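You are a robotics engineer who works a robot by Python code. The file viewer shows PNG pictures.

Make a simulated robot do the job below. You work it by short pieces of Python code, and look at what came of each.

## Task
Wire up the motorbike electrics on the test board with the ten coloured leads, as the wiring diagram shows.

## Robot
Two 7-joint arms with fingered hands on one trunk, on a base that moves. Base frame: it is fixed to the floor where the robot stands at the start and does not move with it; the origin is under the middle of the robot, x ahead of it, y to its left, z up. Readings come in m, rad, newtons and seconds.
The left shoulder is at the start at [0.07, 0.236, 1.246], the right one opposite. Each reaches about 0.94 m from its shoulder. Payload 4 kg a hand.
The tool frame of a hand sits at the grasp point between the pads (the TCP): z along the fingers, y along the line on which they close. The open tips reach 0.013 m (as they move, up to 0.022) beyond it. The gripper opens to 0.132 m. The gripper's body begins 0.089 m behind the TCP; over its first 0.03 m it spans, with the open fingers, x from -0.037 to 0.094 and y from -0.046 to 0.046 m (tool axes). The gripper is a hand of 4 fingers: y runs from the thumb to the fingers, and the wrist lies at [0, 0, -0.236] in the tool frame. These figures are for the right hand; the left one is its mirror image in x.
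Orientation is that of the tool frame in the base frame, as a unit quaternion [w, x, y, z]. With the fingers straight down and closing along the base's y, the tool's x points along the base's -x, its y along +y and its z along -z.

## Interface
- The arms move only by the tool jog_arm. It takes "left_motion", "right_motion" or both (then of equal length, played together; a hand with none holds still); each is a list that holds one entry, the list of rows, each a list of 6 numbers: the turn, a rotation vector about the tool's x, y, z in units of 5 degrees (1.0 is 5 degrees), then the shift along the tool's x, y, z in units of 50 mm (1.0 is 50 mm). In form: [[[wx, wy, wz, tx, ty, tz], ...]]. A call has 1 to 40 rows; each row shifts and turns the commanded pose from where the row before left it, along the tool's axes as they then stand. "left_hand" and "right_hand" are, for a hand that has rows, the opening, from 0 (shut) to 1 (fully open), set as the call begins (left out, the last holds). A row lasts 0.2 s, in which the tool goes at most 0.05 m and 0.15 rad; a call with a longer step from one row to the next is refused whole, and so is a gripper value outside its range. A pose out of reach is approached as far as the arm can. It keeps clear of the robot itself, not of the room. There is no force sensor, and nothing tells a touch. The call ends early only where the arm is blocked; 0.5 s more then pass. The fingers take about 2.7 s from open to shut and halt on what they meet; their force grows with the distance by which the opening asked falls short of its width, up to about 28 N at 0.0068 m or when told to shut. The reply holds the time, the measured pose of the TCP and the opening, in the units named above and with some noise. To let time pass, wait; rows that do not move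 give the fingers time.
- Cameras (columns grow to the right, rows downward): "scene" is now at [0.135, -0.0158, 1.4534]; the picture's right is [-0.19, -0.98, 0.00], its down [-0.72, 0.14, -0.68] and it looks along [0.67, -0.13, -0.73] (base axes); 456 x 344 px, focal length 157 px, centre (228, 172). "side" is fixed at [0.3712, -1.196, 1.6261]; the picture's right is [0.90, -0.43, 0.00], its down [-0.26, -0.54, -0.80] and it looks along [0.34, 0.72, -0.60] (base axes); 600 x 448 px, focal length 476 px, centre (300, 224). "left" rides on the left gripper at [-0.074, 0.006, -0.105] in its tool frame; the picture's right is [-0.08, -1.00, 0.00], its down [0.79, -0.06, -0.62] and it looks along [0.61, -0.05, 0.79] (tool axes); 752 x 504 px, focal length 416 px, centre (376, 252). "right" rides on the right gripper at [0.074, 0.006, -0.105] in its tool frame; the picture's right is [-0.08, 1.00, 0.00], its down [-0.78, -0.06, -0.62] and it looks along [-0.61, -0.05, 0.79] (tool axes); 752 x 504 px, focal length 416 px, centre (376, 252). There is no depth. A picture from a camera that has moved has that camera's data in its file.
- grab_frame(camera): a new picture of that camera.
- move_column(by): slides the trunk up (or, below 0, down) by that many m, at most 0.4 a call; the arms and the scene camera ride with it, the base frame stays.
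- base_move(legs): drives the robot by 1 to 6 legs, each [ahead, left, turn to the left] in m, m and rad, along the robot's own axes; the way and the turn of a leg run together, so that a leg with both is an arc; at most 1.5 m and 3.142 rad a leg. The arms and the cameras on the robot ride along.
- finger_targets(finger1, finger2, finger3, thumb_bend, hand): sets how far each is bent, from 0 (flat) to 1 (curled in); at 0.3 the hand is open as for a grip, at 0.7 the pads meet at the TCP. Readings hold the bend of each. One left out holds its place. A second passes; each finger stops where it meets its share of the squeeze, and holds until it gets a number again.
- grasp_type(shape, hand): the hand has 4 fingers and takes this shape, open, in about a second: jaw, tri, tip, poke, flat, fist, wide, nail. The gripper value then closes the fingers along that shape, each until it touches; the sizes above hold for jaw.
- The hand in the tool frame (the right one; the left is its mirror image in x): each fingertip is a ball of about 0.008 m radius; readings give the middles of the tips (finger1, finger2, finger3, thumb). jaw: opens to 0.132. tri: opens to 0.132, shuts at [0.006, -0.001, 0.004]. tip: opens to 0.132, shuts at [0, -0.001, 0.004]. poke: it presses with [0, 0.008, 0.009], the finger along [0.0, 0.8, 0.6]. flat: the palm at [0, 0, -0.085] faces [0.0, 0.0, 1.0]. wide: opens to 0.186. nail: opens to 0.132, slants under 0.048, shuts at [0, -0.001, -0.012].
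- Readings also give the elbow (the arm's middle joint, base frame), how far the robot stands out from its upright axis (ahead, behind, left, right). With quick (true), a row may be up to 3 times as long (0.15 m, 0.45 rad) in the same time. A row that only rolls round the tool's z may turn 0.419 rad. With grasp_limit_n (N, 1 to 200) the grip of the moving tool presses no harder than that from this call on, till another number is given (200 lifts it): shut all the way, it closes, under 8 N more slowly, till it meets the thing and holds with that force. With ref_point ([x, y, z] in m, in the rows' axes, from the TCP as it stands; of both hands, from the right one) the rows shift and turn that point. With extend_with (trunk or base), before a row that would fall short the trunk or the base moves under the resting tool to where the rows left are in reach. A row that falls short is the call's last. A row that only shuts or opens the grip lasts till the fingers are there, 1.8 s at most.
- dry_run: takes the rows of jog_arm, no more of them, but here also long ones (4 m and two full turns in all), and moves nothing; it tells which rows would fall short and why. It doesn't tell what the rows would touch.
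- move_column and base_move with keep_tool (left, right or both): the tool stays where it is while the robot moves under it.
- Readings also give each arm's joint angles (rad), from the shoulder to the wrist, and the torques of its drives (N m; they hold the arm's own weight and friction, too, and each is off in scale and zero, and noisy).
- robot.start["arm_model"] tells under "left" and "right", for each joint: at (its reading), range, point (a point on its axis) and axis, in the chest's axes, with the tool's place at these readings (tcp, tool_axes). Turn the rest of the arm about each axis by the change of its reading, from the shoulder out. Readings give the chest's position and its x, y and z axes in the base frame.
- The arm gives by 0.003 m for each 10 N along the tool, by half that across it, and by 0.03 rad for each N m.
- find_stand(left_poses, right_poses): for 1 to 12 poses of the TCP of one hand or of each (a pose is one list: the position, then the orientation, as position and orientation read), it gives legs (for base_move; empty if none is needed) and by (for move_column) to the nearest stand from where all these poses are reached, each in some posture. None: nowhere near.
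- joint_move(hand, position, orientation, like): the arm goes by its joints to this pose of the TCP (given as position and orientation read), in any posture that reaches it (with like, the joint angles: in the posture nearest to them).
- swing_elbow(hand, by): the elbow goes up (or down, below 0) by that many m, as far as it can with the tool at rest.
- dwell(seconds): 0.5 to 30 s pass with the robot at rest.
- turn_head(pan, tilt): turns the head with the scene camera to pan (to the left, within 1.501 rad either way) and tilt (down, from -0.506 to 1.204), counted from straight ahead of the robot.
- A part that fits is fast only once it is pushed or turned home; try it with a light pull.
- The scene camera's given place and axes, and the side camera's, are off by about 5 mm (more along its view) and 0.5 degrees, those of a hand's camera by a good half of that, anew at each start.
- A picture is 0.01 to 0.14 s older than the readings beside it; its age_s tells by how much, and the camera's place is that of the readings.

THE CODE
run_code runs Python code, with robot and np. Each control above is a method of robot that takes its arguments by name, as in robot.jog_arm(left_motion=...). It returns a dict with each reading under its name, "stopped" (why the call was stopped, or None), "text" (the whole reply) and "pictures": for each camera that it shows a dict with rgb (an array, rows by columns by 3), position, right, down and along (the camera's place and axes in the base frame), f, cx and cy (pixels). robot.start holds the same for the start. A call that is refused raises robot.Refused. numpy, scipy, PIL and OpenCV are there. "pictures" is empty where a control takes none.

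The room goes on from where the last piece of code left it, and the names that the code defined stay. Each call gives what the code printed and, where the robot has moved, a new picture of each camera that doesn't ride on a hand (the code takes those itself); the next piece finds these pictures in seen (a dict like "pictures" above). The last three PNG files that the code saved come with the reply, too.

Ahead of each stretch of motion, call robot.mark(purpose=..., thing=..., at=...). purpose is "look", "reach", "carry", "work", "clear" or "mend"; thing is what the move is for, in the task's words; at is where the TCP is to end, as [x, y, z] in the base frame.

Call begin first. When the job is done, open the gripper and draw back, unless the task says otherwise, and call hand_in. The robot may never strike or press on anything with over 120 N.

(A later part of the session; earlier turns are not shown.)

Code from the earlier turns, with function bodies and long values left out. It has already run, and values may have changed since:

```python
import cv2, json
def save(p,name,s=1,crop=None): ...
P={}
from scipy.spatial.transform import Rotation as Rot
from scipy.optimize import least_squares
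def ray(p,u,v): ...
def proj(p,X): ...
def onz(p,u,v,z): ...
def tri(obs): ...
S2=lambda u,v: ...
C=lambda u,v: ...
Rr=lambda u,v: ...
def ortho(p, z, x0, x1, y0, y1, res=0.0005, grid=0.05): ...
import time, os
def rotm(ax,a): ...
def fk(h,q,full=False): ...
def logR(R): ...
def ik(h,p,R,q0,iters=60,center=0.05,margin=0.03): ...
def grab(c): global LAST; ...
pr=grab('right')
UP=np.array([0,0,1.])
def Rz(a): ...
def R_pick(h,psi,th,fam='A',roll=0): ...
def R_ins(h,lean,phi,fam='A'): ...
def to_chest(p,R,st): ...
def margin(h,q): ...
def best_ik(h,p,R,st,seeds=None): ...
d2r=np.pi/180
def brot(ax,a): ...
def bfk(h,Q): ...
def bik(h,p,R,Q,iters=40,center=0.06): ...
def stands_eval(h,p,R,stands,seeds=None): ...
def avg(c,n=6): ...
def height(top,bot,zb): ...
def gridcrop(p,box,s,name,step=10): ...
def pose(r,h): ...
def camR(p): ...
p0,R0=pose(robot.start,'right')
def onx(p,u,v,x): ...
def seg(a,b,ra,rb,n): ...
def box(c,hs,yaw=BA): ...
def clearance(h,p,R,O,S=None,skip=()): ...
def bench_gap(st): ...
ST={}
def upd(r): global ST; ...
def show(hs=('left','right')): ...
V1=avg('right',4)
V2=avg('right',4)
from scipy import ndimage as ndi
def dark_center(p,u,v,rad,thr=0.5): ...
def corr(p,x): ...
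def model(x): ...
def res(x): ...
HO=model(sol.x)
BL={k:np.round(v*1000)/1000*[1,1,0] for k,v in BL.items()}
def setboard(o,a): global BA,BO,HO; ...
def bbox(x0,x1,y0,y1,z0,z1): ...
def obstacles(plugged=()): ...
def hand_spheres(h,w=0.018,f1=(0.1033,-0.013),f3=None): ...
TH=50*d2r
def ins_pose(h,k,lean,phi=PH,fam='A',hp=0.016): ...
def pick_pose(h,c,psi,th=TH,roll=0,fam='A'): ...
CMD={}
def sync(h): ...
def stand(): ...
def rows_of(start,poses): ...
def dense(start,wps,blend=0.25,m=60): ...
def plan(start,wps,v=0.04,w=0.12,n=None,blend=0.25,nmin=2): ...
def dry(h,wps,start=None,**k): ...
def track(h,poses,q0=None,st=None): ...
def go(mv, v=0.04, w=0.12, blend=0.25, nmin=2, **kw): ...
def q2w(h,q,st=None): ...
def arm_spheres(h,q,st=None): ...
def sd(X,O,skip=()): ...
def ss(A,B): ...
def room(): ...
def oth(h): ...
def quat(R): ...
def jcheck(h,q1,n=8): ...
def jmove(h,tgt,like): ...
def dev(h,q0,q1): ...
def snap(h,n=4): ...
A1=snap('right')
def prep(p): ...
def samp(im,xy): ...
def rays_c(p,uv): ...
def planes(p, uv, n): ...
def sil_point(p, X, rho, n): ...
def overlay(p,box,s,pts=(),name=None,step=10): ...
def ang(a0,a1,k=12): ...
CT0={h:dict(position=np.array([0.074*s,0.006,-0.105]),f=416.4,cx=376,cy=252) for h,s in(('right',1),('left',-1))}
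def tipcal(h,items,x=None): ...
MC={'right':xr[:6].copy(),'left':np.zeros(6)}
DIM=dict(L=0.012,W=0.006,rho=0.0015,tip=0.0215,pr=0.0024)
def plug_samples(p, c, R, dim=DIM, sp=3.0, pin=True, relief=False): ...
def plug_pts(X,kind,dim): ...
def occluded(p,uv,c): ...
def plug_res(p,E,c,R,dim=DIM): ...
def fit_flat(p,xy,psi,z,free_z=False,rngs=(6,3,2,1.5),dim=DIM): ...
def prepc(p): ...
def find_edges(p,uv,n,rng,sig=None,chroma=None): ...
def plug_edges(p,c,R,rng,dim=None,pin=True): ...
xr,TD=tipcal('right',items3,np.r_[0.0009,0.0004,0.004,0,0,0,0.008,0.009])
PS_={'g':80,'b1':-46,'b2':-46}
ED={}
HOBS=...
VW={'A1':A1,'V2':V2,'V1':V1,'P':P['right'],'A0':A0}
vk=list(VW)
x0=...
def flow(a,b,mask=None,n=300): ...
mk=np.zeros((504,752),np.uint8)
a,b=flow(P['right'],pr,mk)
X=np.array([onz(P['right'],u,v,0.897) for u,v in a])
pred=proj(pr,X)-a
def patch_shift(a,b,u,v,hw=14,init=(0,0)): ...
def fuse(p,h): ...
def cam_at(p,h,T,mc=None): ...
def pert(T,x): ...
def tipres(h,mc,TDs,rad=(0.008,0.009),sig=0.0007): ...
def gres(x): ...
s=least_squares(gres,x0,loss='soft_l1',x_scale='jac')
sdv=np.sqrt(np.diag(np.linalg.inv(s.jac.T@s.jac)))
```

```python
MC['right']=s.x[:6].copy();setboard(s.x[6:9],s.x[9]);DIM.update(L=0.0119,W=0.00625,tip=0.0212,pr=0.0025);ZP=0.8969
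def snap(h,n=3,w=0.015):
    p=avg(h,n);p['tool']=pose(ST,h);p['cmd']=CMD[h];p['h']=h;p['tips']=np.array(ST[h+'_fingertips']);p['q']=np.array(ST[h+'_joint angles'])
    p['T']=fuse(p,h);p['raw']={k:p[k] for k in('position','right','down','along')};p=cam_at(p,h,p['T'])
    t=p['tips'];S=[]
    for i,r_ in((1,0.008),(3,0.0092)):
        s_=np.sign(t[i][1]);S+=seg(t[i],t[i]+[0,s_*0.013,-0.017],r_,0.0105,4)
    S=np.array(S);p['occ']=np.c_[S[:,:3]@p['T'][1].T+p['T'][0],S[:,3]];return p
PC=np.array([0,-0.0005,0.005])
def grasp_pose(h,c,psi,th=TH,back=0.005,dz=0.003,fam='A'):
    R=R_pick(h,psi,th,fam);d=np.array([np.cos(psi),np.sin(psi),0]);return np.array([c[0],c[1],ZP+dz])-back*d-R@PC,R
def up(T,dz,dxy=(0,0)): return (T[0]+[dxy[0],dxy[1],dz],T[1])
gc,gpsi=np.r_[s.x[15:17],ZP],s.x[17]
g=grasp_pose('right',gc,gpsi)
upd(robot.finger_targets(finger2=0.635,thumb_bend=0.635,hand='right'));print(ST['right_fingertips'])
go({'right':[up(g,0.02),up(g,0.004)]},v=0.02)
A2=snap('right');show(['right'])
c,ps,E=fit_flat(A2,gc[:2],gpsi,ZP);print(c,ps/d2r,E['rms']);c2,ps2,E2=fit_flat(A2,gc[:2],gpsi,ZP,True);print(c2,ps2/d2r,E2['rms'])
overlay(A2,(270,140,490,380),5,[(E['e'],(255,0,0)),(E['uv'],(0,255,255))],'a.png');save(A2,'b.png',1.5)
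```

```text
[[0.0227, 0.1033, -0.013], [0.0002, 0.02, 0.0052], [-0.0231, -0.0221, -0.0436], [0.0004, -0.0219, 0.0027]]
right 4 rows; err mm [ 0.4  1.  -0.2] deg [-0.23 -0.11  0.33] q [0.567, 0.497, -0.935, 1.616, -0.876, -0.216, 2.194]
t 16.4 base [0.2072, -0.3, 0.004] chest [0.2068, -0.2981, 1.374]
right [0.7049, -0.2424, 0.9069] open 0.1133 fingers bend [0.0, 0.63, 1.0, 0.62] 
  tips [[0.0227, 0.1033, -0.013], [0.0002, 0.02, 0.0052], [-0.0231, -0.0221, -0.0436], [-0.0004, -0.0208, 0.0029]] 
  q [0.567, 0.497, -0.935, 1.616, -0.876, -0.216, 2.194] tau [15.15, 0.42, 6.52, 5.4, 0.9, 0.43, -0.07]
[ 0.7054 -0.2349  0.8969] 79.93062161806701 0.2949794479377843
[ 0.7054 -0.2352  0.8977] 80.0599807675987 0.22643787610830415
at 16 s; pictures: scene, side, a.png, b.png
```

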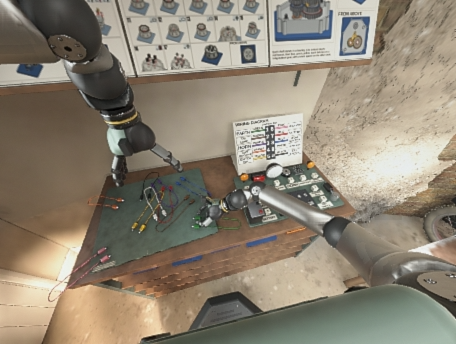

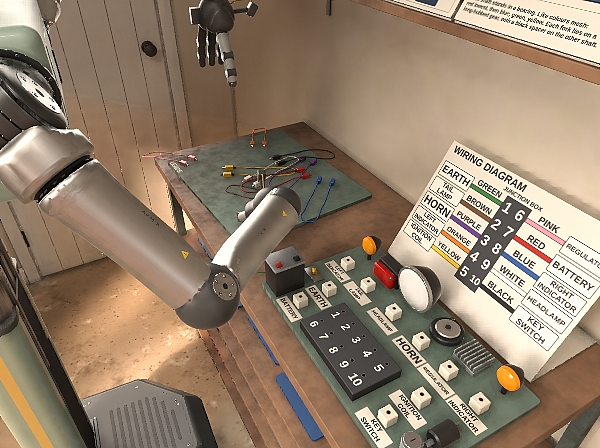

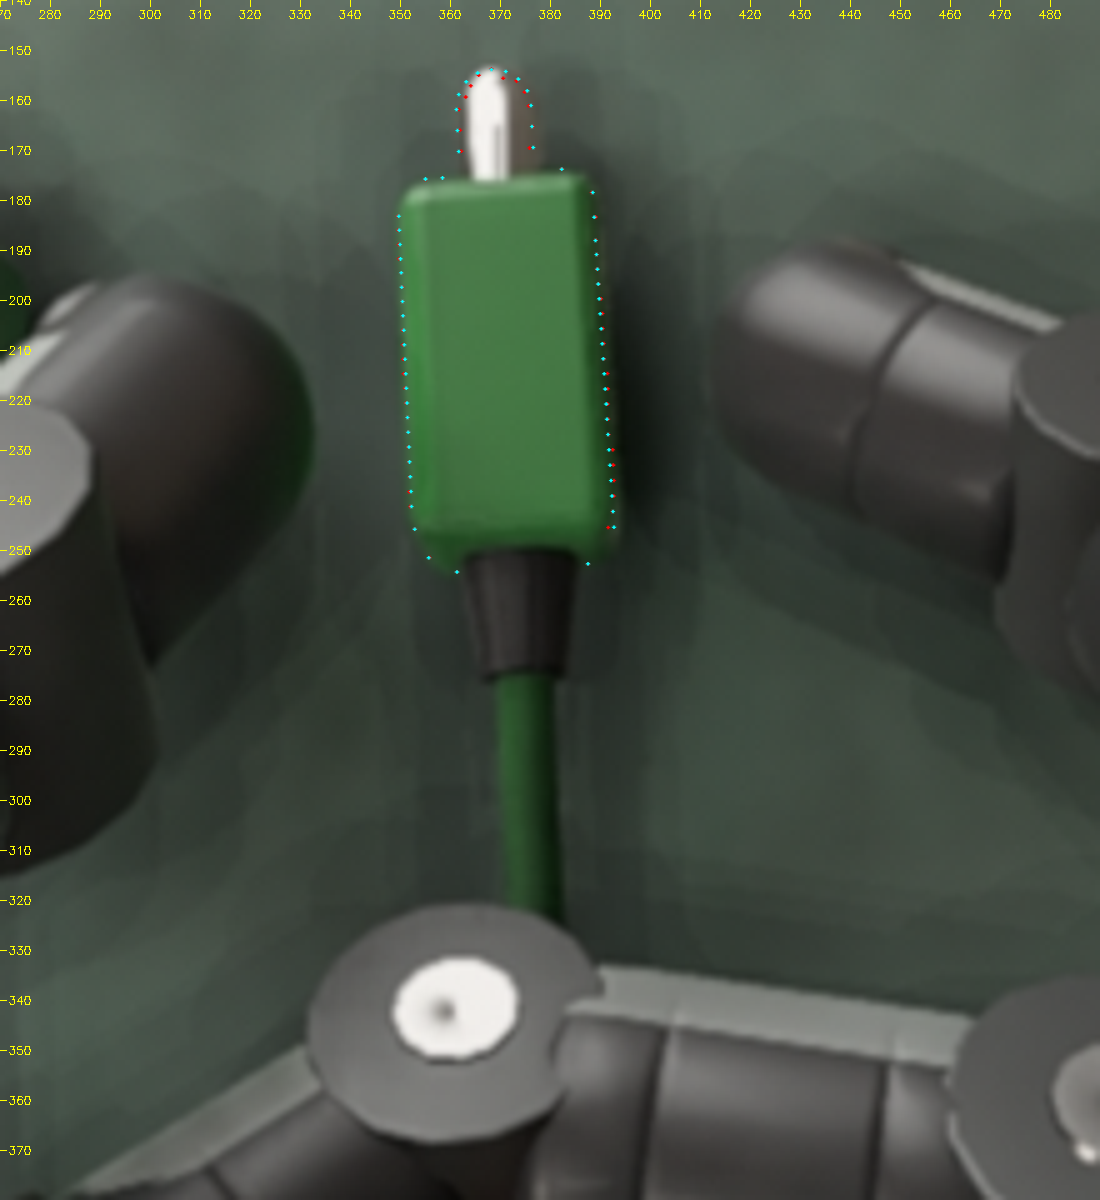

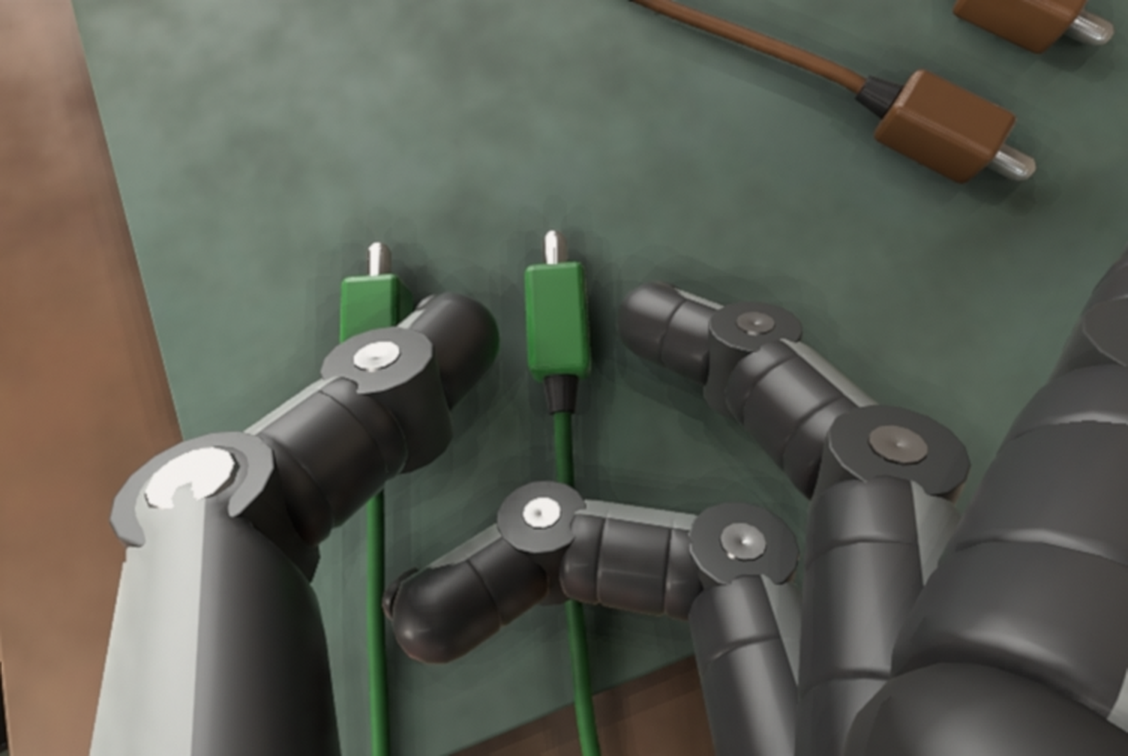

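```python
g=grasp_pose('right',c,ps)
go({'right':[up(g,0.0,(-0.0003,-0.0005))]},v=0.01)
A3=snap('right');print(A3['T'][0],g[0],ST['right_joint torques'])
c3,ps3,E=fit_flat(A3,c[:2],ps,ZP);print(c3,ps3/d2r,E['rms'])
upd(robot.finger_targets(finger2=0.8,thumb_bend=0.8,hand='right'));show(['right'])
A4=snap('right')
c4,ps4,E=fit_flat(A4,c[:2],ps,ZP);print(c4,ps4/d2r,E['rms'])
a=gridcrop(A3,(290,140,460,340),4,None);b=overlay(A4,(290,140,460,340),4,[(E['e'],(255,0,0)),(E['uv'],(0,255,255))]);save(np.hstack([a,b]),'a.png')
```

```text
right 2 rows; err mm [-1.7  1.4  0.2] deg [-0.29 -0.03  0.19] q [0.565, 0.497, -0.937, 1.606, -0.878, -0.208, 2.183]
[ 0.7025 -0.2429  0.9034] [ 0.7043 -0.2437  0.9031] [14.9, 1.51, 6.78, 5.77, 0.75, 0.44, -0.01]
[ 0.7043 -0.2345  0.8969] 79.3919413342285 0.34620427200533943
t 18.6 base [0.2072, -0.3, 0.004] chest [0.2067, -0.2981, 1.374]
right [0.7022, -0.2429, 0.9036] open 0.0876 fingers bend [0.0, 0.59, 1.0, 0.78] 
  tips [[0.0227, 0.1033, -0.013], [-0.0008, 0.0266, 0.0062], [-0.0231, -0.0221, -0.0436], [-0.0002, 0.0035, -0.0039]] 
  q [0.565, 0.497, -0.937, 1.607, -0.876, -0.208, 2.183] tau [15.33, 1.6, 6.39, 5.6, 0.77, 0.35, -0.03]
numpy/_core/fromnumeric.py:3860: RuntimeWarning: Mean of empty slice.
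  return _methods._mean(a, axis=axis, dtype=dtype,
numpy/_core/_methods.py:144: RuntimeWarning: invalid value encountered in scalar divide
  ret = ret.dtype.type(ret / rcount)
[2.3483 8.9658 0.8969] -10.20751627876647 nan
at 19 s; pictures: scene, side, a.png
```

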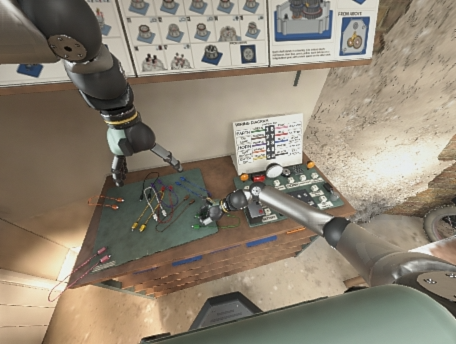

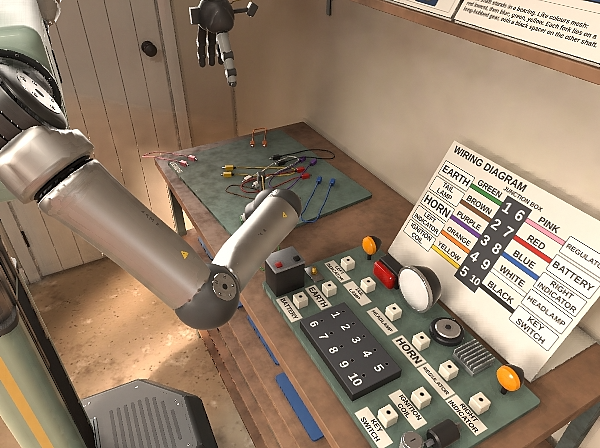

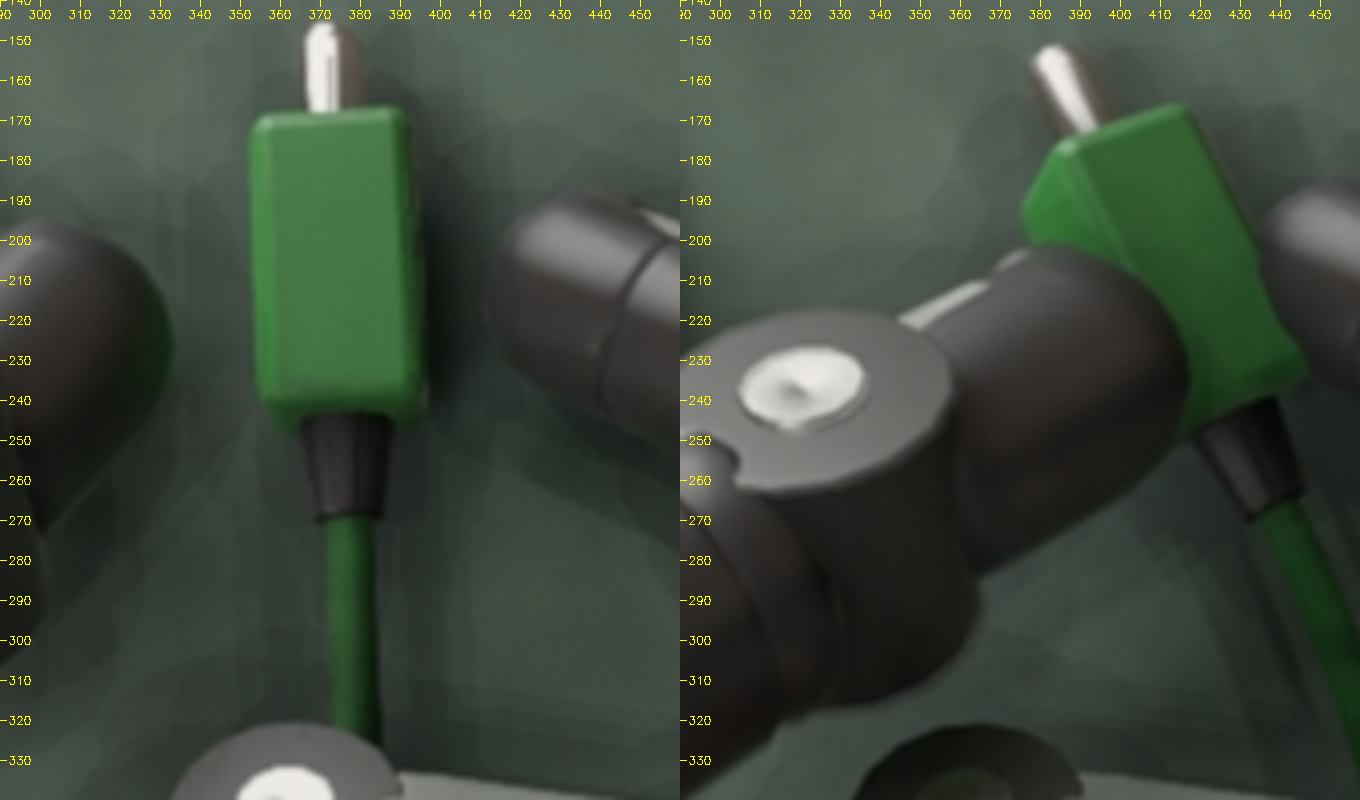

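```python
robot.mark(purpose='mend',thing='green lead, first plug',at=[0.71,-0.243,0.903])
upd(robot.finger_targets(finger2=0.58,thumb_bend=0.66,hand='right'));show(['right'])
A5=snap('right');gridcrop(A5,(270,120,490,380),4,'a.png')
```

```text
t 20.3 base [0.2072, -0.3, 0.004] chest [0.2069, -0.2981, 1.374]
right [0.7021, -0.2426, 0.903] open 0.1027 fingers bend [0.0, 0.57, 1.0, 0.65] 
  tips [[0.0227, 0.1033, -0.013], [0.0, 0.0294, 0.0049], [-0.0231, -0.0221, -0.0436], [0.0004, -0.0104, -0.0016]] 
  q [0.565, 0.497, -0.937, 1.606, -0.876, -0.208, 2.183] tau [15.35, 1.11, 6.54, 5.88, 0.88, 0.45, -0.05]
at 20 s; pictures: scene, side, a.png
```

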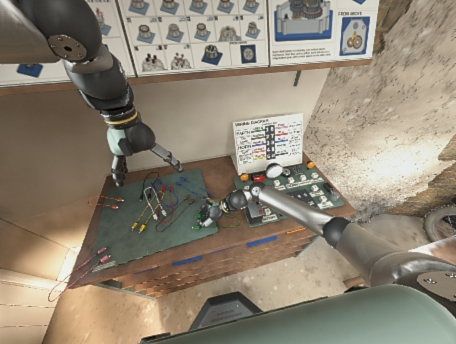

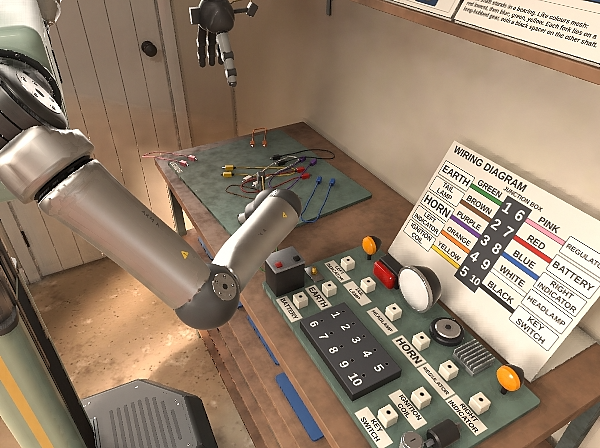

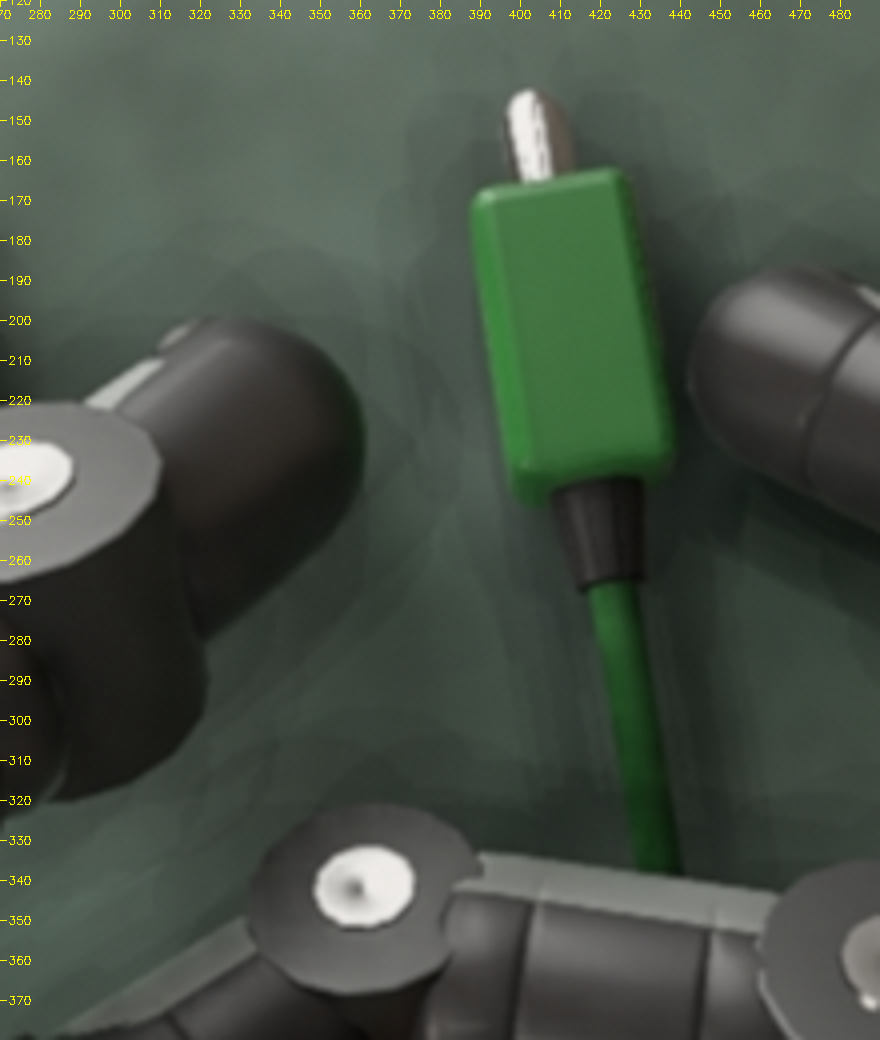

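```python
c,ps,E=fit_flat(A5,onz(A5,413,203,ZP)[:2],83*d2r,ZP);print(c,ps/d2r,E['rms'])
RO=3.8*d2r
PC=np.array([0,-0.0005,0.0045])
def grasp_pose(h,c,psi,th=TH,back=0.005,dz=0.0037,fam='A',roll=RO):
    R=R_pick(h,psi,th,fam,roll);d=np.array([np.cos(psi),np.sin(psi),0]);return np.array([c[0],c[1],ZP+dz])-back*d-R@PC,R
g=grasp_pose('right',c,ps)
for n,t_,r_ in[('f1',[0.023,0.1,-0.0103],0.008),('f2',[0,0.014,0.005],0.008),('f3',[-0.023,0.1,-0.0103],0.008),('th',[0,-0.0155,0.004],0.009)]:print(n,g[0]+g[1]@t_,'bottom above mat',(g[0]+g[1]@t_)[2]-r_-(ZP-0.00625))
go({'right':[up(CMD['right'],0.012),up(g,0.03)]},v=0.02)
upd(robot.grasp_type(shape='tip',hand='right'))
def hold(h,n=1,**kw):
    return upd(robot.jog_arm(**{h+'_motion':[[[0.]*6]*n]},**kw))
robot.mark(purpose='reach',thing='green lead, first plug',at=[float(x) for x in g[0]])
go({'right':[up(g,0.022)]},v=0.001,right_hand=0.17);show(['right'])
A6=snap('right');save(A6,'a.png',1.5)
```

```text
[ 0.716  -0.2362  0.8969] 85.74800170381991 0.24224470135142848
f1 [ 0.8141 -0.2451  0.9343] bottom above mat 0.03568315463001337
f2 [ 0.7301 -0.2419  0.9012] bottom above mat 0.002590284345427407
f3 [ 0.8142 -0.2747  0.8992] bottom above mat 0.0005225822044435668
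th [ 0.7006 -0.2405  0.8999] bottom above mat 0.0002765787043725876
right 2 rows; err mm [-0.9  0.5  1.2] deg [0.15 0.12 0.04] q [0.642, 0.497, -0.934, 1.606, -0.953, -0.161, 2.142]
right 10 rows; err mm [0.3 0.5 0.3] deg [-0.06  0.13  0.04] q [0.634, 0.496, -0.937, 1.588, -0.941, -0.155, 2.121]
t 25.9 base [0.2072, -0.3, 0.004] chest [0.207, -0.2981, 1.374]
right [0.716, -0.2442, 0.9258] open 0.0226 tip bend [0.05, 0.64, 0.01, 0.63] 
  tips [[0.0231, 0.0983, -0.0087], [-0.0004, 0.0196, 0.0048], [-0.0228, 0.1034, -0.0117], [-0.0005, -0.021, 0.0037]] 
  q [0.634, 0.496, -0.937, 1.588, -0.941, -0.155, 2.121] tau [15.73, 1.4, 6.98, 5.49, 0.89, 0.54, -0.09]
at 26 s; pictures: scene, side, a.png
```

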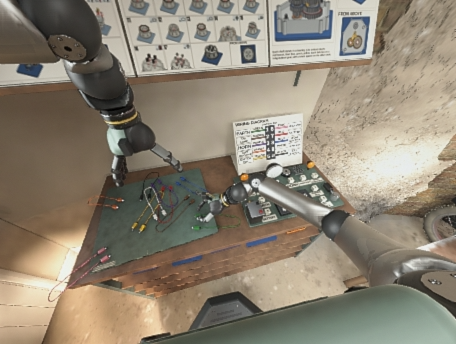

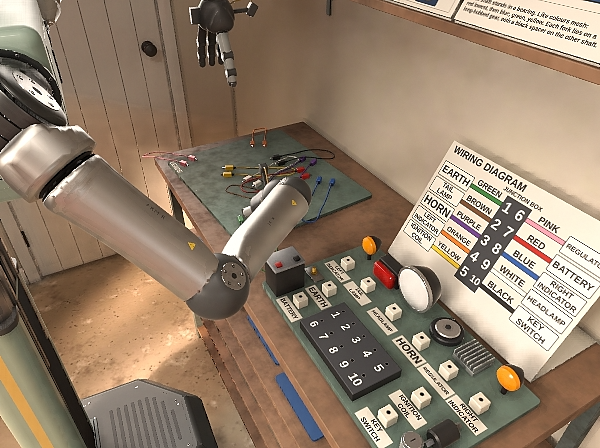

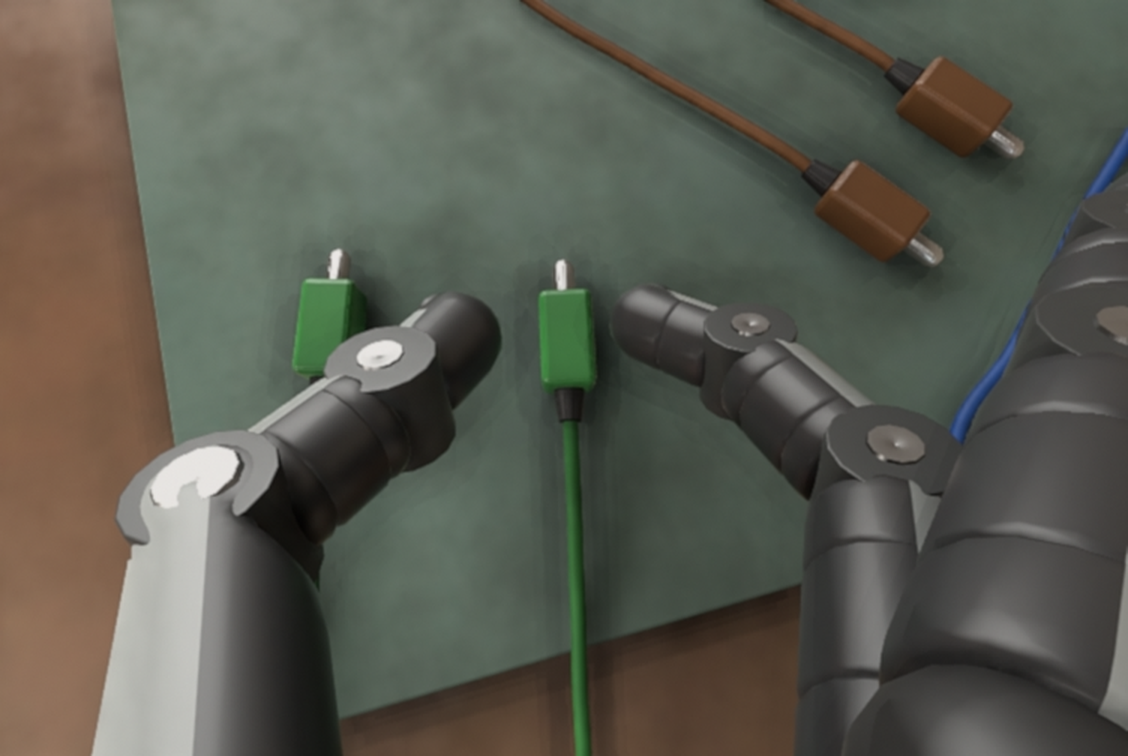

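```python
c,ps,E=fit_flat(A6,c[:2],ps,ZP);print(c,ps/d2r,E['rms'])
g=grasp_pose('right',c,ps)
go({'right':[g]},v=0.012)
A7=snap('right');print(A7['T'][0],g[0],ST['right_joint torques'])
c3,ps3,E=fit_flat(A7,c[:2],ps,ZP);print(c3,ps3/d2r,E['rms'])
hold('right',1,right_hand=0.0);show(['right'])
A8=snap('right')
a=gridcrop(A7,(290,130,460,330),4,None);b=gridcrop(A8,(290,130,460,330),4,None);save(np.hstack([a,b]),'a.png')
```

```text
[ 0.7183 -0.2358  0.8969] 85.52283952070562 0.32609001223339584
right 2 rows; err mm [0.2 0.5 1.6] deg [0.23 0.12 0.09] q [0.62, 0.476, -0.951, 1.524, -0.913, -0.136, 2.063]
[ 0.7181 -0.2438  0.905 ] [ 0.718  -0.2443  0.9035] [15.23, 1.37, 5.49, 3.73, 0.34, -0.12, -0.12]
[ 0.7185 -0.2363  0.8969] 85.66638231864924 0.33348473726504907
t 28.8 base [0.2072, -0.3, 0.004] chest [0.2069, -0.2984, 1.374]
right [0.7185, -0.244, 0.9044] open 0.0094 tip bend [0.13, 0.68, 0.06, 0.67] 
  tips [[0.0225, 0.0906, -0.0021], [-0.0002, 0.012, 0.0051], [-0.0228, 0.0989, -0.0075], [0.0003, -0.0118, 0.0039]] 
  q [0.618, 0.478, -0.953, 1.527, -0.908, -0.141, 2.061] tau [14.36, 1.04, 5.33, 5.38, 0.35, 0.47, 0.0]
at 29 s; pictures: scene, side, a.png
```

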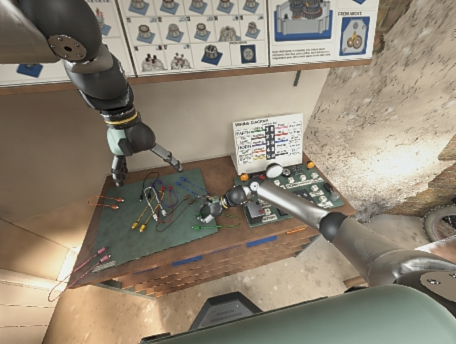

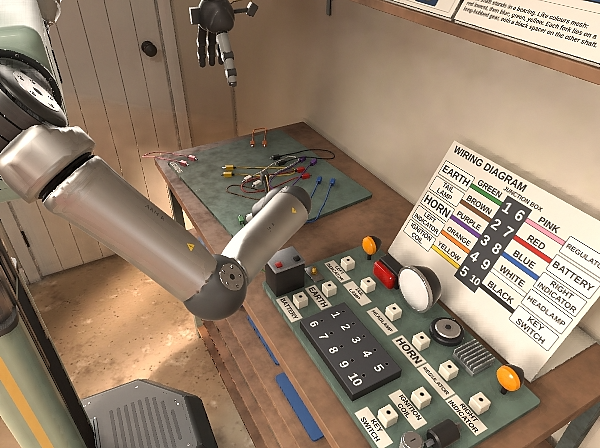

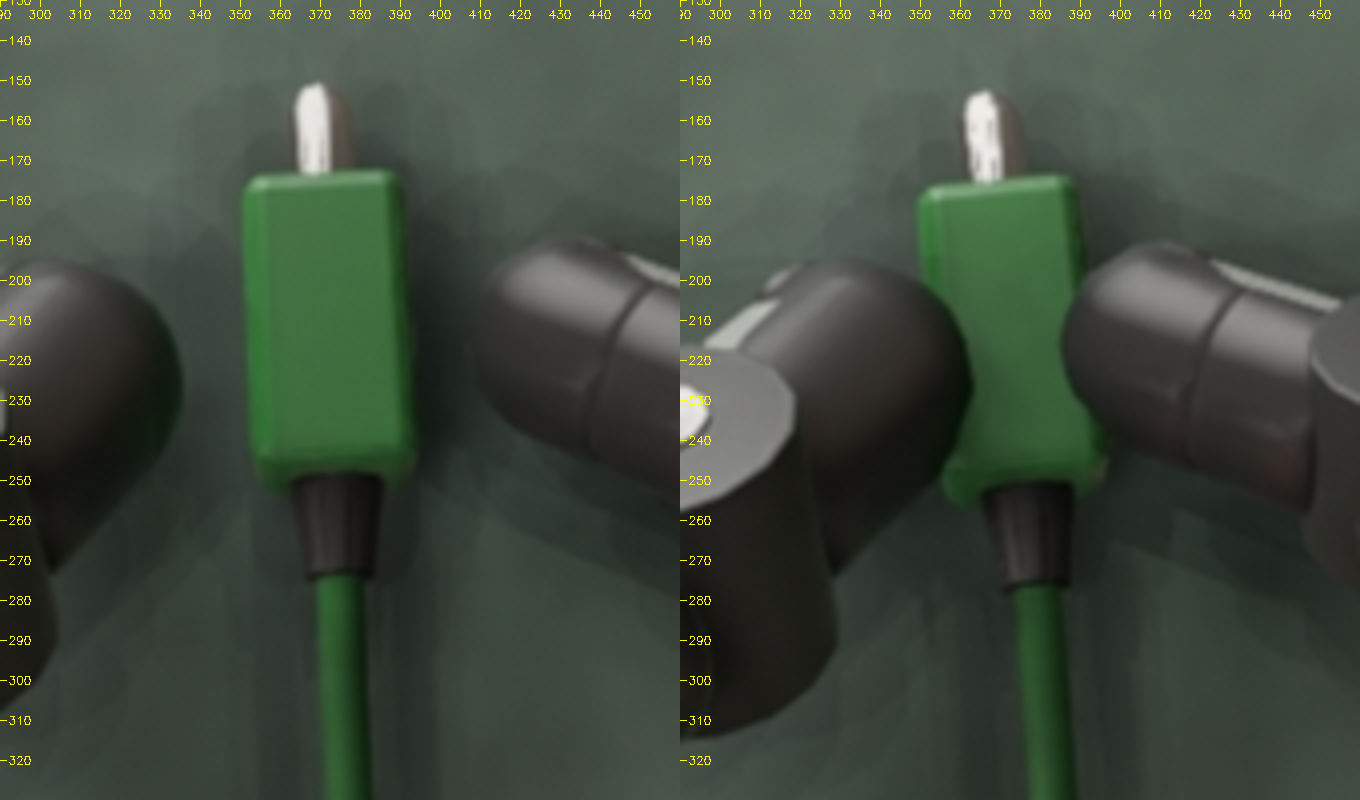

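```python
def fit_hand(p,c,R,rngs=(5,3,2,1.5),prior=(0.003,0.003,0.0015,0.1,0.05,0.1),dim=None):
    # c,R world; x = shift and turn in the plug's frame
    x=np.zeros(6);T=(np.array(c),R)
    for rng in rngs:
        E=plug_edges(p,*pert(T,x),rng,dim)
        s=least_squares(lambda y:np.r_[plug_res(p,E,*pert(T,y),dim or DIM)/0.4,y/prior],x,loss='cauchy',f_scale=max(1,rng),x_scale=[1e-3]*3+[0.05]*3);x=s.x
    E=plug_edges(p,*pert(T,x),1.5,dim);E['rms']=np.sqrt(np.mean(plug_res(p,E,*pert(T,x),dim or DIM)**2));E['x']=x
    E['sd']=np.sqrt(np.diag(np.linalg.inv(s.jac.T@s.jac)));return (*pert(T,x),E)
def rel(T,c,R): return T[1].T@(c-T[0]),T[1].T@R
def absd(T,cr): return T[0]+T[1]@cr[0],T[1]@cr[1]
cw,Rw,E=fit_hand(A8,c3,Rz(ps3));print('closed',E['x']*[1e3,1e3,1e3,57,57,57],E['sd']*[1e3,1e3,1e3,57,57,57],E['rms'])
INH={'right':rel(A8['T'],cw,Rw)};print(INH)
robot.mark(purpose='carry',thing='green lead, first plug to EARTH',at=[float(x) for x in HO['EARTH']+[0,0,0.02]])
go({'right':[up(g,0.02),up(g,0.07,(0.01,-0.04))]},v=0.02);show(['right'])
A9=snap('right')
cw,Rw,E=fit_hand(A9,*absd(A9['T'],INH['right']));print('lifted',E['x']*[1e3,1e3,1e3,57,57,57],E['rms'])
overlay(A9,(290,130,460,330),5,[(E['e'],(255,0,0)),(E['uv'],(0,255,255))],'a.png');save(A9,'b.png',1.5)
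```

```text
closed [-1.3323 -0.4338  0.3722  1.56    2.122   3.0708] [0.2325 0.0537 0.5886 0.7908 1.473  0.3604] 0.1596129372354154
{'right': (array([-0.0012, -0.0006,  0.0096]), array([[ 0.6167,  0.0403,  0.7862],
       [-0.0581, -0.9936,  0.0965],
       [ 0.785 , -0.1052, -0.6104]]))}
right 6 rows; err mm [-0.9 -1.1 -0.4] deg [0.15 0.12 0.26] q [0.686, 0.588, -0.873, 1.676, -1.038, -0.096, 2.211]
t 30.7 base [0.2072, -0.2999, 0.004] chest [0.207, -0.2984, 1.3737]
right [0.7271, -0.2854, 0.9731] open 0.009 tip bend [0.26, 0.68, 0.15, 0.67] 
  tips [[0.0235, 0.0778, 0.0036], [-0.0002, 0.012, 0.0051], [-0.0229, 0.088, -0.0013], [0.0004, -0.0131, 0.0025]] 
  q [0.686, 0.588, -0.873, 1.676, -1.038, -0.096, 2.211] tau [17.43, 1.91, 7.65, 4.55, 0.88, 0.58, -0.08]
lifted [ 0.6106  0.1203 -0.7135 -1.5441 -3.0888 -0.6487] 0.27460609195417346
at 31 s; pictures: scene, side, a.png, b.png
```

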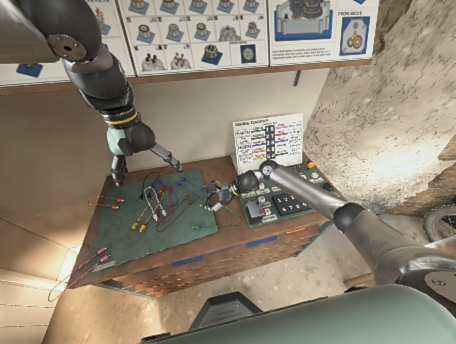

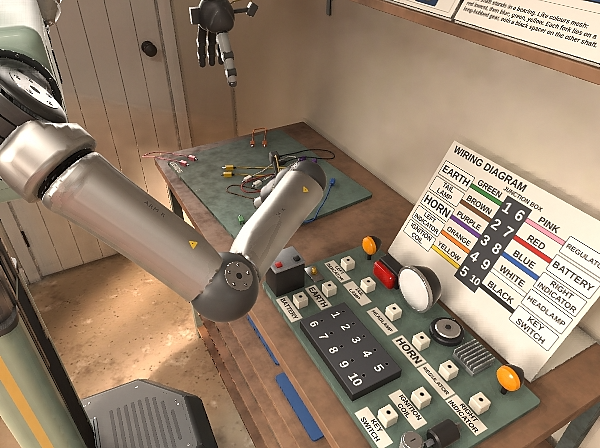

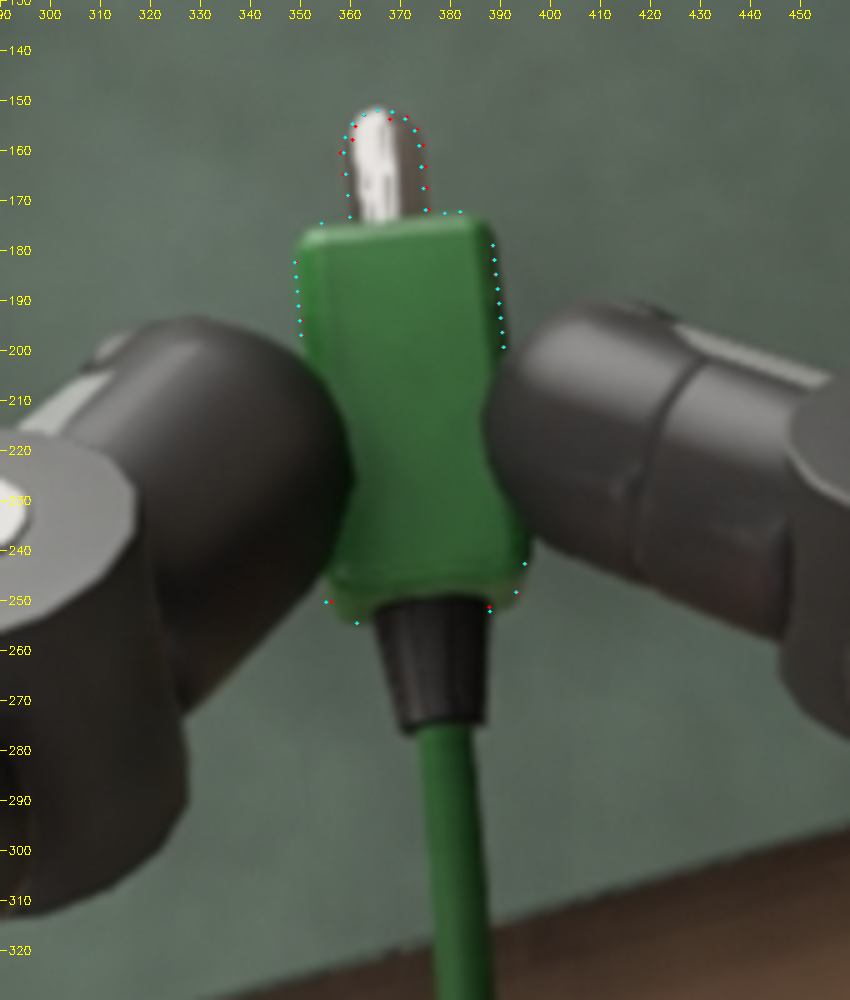

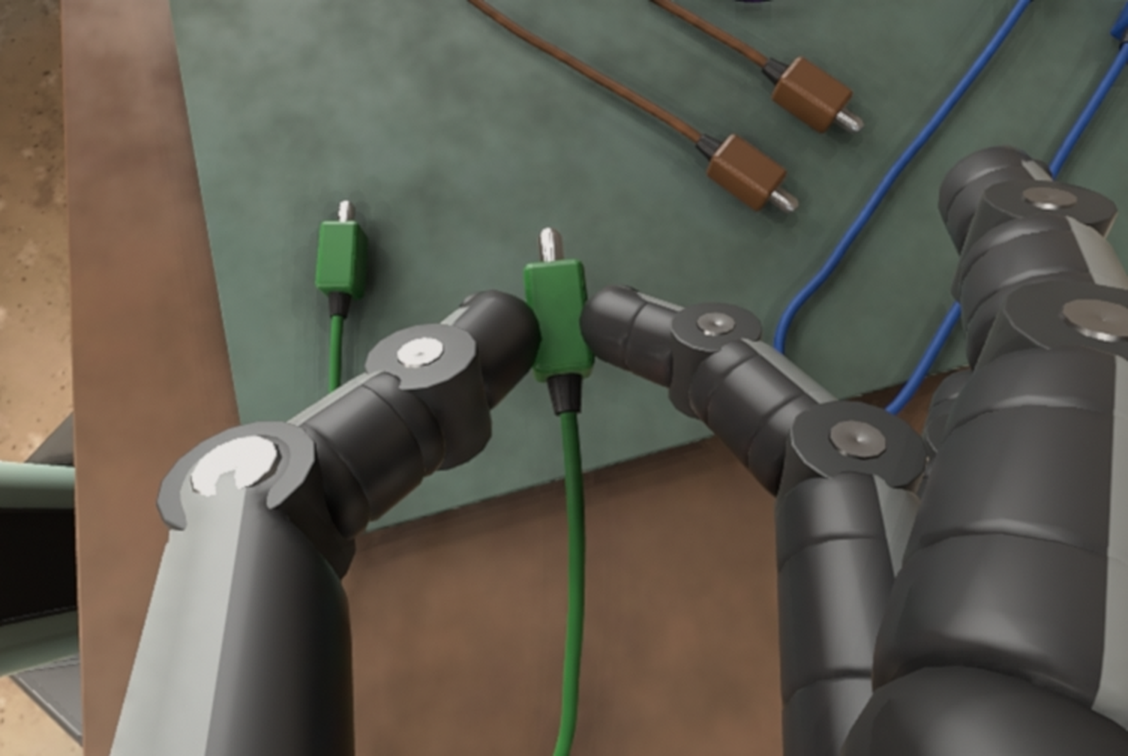

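```python
INH['right']=rel(A9['T'],cw,Rw);print(INH)
def plug_R(lean):
    hv=np.array([np.cos(lean),np.sin(lean),0]);return np.stack([-UP,np.cross(hv,-UP),hv],1)
def ins_T(h,hole,lean,gap,inh=None):
    # gap: height of the pin's tip over the socket's top
    c,Rp=inh or INH[h];Rw=plug_R(lean);R=Rw@Rp.T
    return np.array(hole)+[0,0,gap+DIM['tip']]-R@c,R
def hs(h,f1=(0.08,0.003),f3=(0.09,-0.003),w=0.016): return hand_spheres(h,w,f1,f3)
hand_spheres.__defaults__=(0.018,(0.09,-0.003),(0.095,-0.006))
O=room()
for a in range(225,290,10):
    T=ins_T('right',HO['EARTH'],a*d2r,-0.0093);print(a,clearance('right',*T,O,hs('right'),skip=('sEARTH',)),stands_eval('right',*T,[stand()])[0])
lean=262*d2r
T=ins_T('right',HO['EARTH'],lean,0.025)
def mid_roll(h,Ta,Tb,sign,f=0.5):
    # halfway orientation, rolling about the tool's z in the given sense
    za,zb=Ta[1][:,2],Tb[1][:,2];ax=np.cross(za,zb);an=np.arctan2(np.linalg.norm(ax),za@zb)
    Rs=rotm(ax,an) if an>1e-6 else np.eye(3);D=(Rs@Ta[1]).T@Tb[1];ro=np.arctan2(D[1,0],D[0,0])
    if sign and ro*sign<0:ro+=sign*2*np.pi
    return (rotm(ax,an*f) if an>1e-6 else np.eye(3))@Ta[1]@Rz(ro*f)
def pcheck(h,wps,every=3,other=True,**k):
    ps=plan(CMD[h],wps,**k);tr=track(h,ps);O=room();B=arm_spheres(oth(h),ST[oth(h)+'_joint angles'])
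    out=[(sd(arm_spheres(h,q),O),ss(arm_spheres(h,q),B),e,m) for q,e,m in tr]
    i=np.argmin([o[0][0] for o in out[:-1]] or [0])
    print(h,len(ps),'rows; min room',out[i][0],'at row',i,'end',out[-1][0],'min other arm',min(o[1] for o in out),'ik err',round(max(o[2] for o in out),4),'margin',round(min(o[3] for o in out),2),'q end',np.round(tr[-1][0],2))
Ta=CMD['right']
wps=[(np.array([0.745,-0.36,1.03]),mid_roll('right',Ta,T,-1,0.35)),(np.array([0.75,-0.49,1.04]),mid_roll('right',Ta,T,-1,0.75)),(T[0]+[0,0,0.04],mid_roll('right',Ta,T,-1,0.97)),T]
pcheck('right',wps);dry('right',wps)
```

```text
{'right': (array([-0.0014, -0.0009,  0.0105]), array([[ 0.658 ,  0.0267,  0.7525],
       [-0.0422, -0.9965,  0.0723],
       [ 0.7518, -0.0793, -0.6546]]))}
225 (np.float64(-0.02043895440790712), 'battery', np.int64(40)) [0.63]
235 (np.float64(-0.02043895440790712), 'battery', np.int64(40)) [0.58]
245 (np.float64(-0.013937014009380199), 'battery', np.int64(40)) [0.5277]
255 (np.float64(-0.003056318238479511), 'sBATT', np.int64(28)) [0.4946]
265 (np.float64(-0.0012318344724214381), 'sBATT', np.int64(28)) [0.504]
275 (np.float64(0.011554159283141255), 'sBATT', np.int64(28)) [0.5474]
285 (np.float64(0.0038948607008409374), 'jbox', np.int64(28)) [0.4593]
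right 28 rows; min room (np.float64(0.0343), 'term') at row 26 end (np.float64(0.0239), 'battery') min other arm 0.195 ik err 0.0 margin 0.45 q end [ 1.42  1.04 -1.85  1.47 -0.79  0.6  -0.95]
right 28 rows: every row is in reach
at 31 s; pictures: scene, side
```

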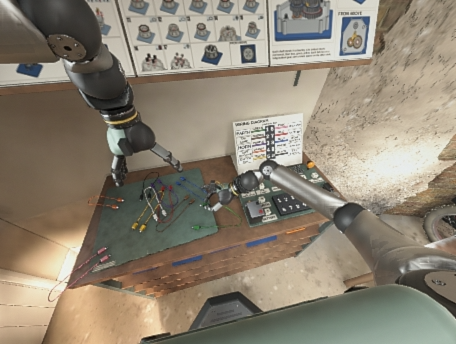

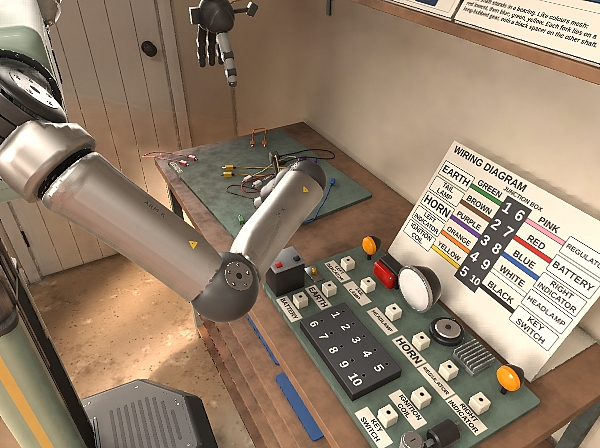

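```python
lean=276*d2r
T=ins_T('right',HO['EARTH'],lean,0.025)
wps=[(np.array([0.745,-0.36,1.03]),mid_roll('right',Ta,T,-1,0.35)),(np.array([0.75,-0.49,1.045]),mid_roll('right',Ta,T,-1,0.75)),(T[0]+[0,0,0.045],mid_roll('right',Ta,T,-1,0.98)),T]
pcheck('right',wps);r=dry('right',wps)
if 'every row is in reach' in r:
    go({'right':wps});show(['right'])
    B1=snap('right');save(B1,'a.png',2)
    gridcrop(grab('side'),(200,150,440,390),5,'b.png',20)
```

```text
right 30 rows; min room (np.float64(0.0414), 'battery') at row 28 end (np.float64(0.0392), 'jbox') min other arm 0.195 ik err 0.0 margin 0.45 q end [ 1.54  0.87 -2.06  1.29 -0.86  0.82 -1.18]
right 30 rows: every row is in reach
right 30 rows; err mm [1.  0.8 0. ] deg [0.23 0.36 0.07] q [1.333, 0.887, -1.66, 1.22, -1.171, 0.668, -1.368]
t 37.2 base [0.2072, -0.3, 0.004] chest [0.2082, -0.2998, 1.3726]
right [0.7459, -0.5645, 0.9692] open 0.0081 tip bend [0.27, 0.67, 0.15, 0.68] 
  tips [[0.0235, 0.0778, 0.0036], [-0.0002, 0.012, 0.0051], [-0.0229, 0.088, -0.0013], [0.0004, -0.0131, 0.0025]] 
  q [1.333, 0.887, -1.66, 1.22, -1.171, 0.668, -1.368] tau [18.73, 3.11, 8.11, 0.24, 0.11, 0.5, 0.03]
at 37 s; pictures: scene, side, a.png, b.png
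```

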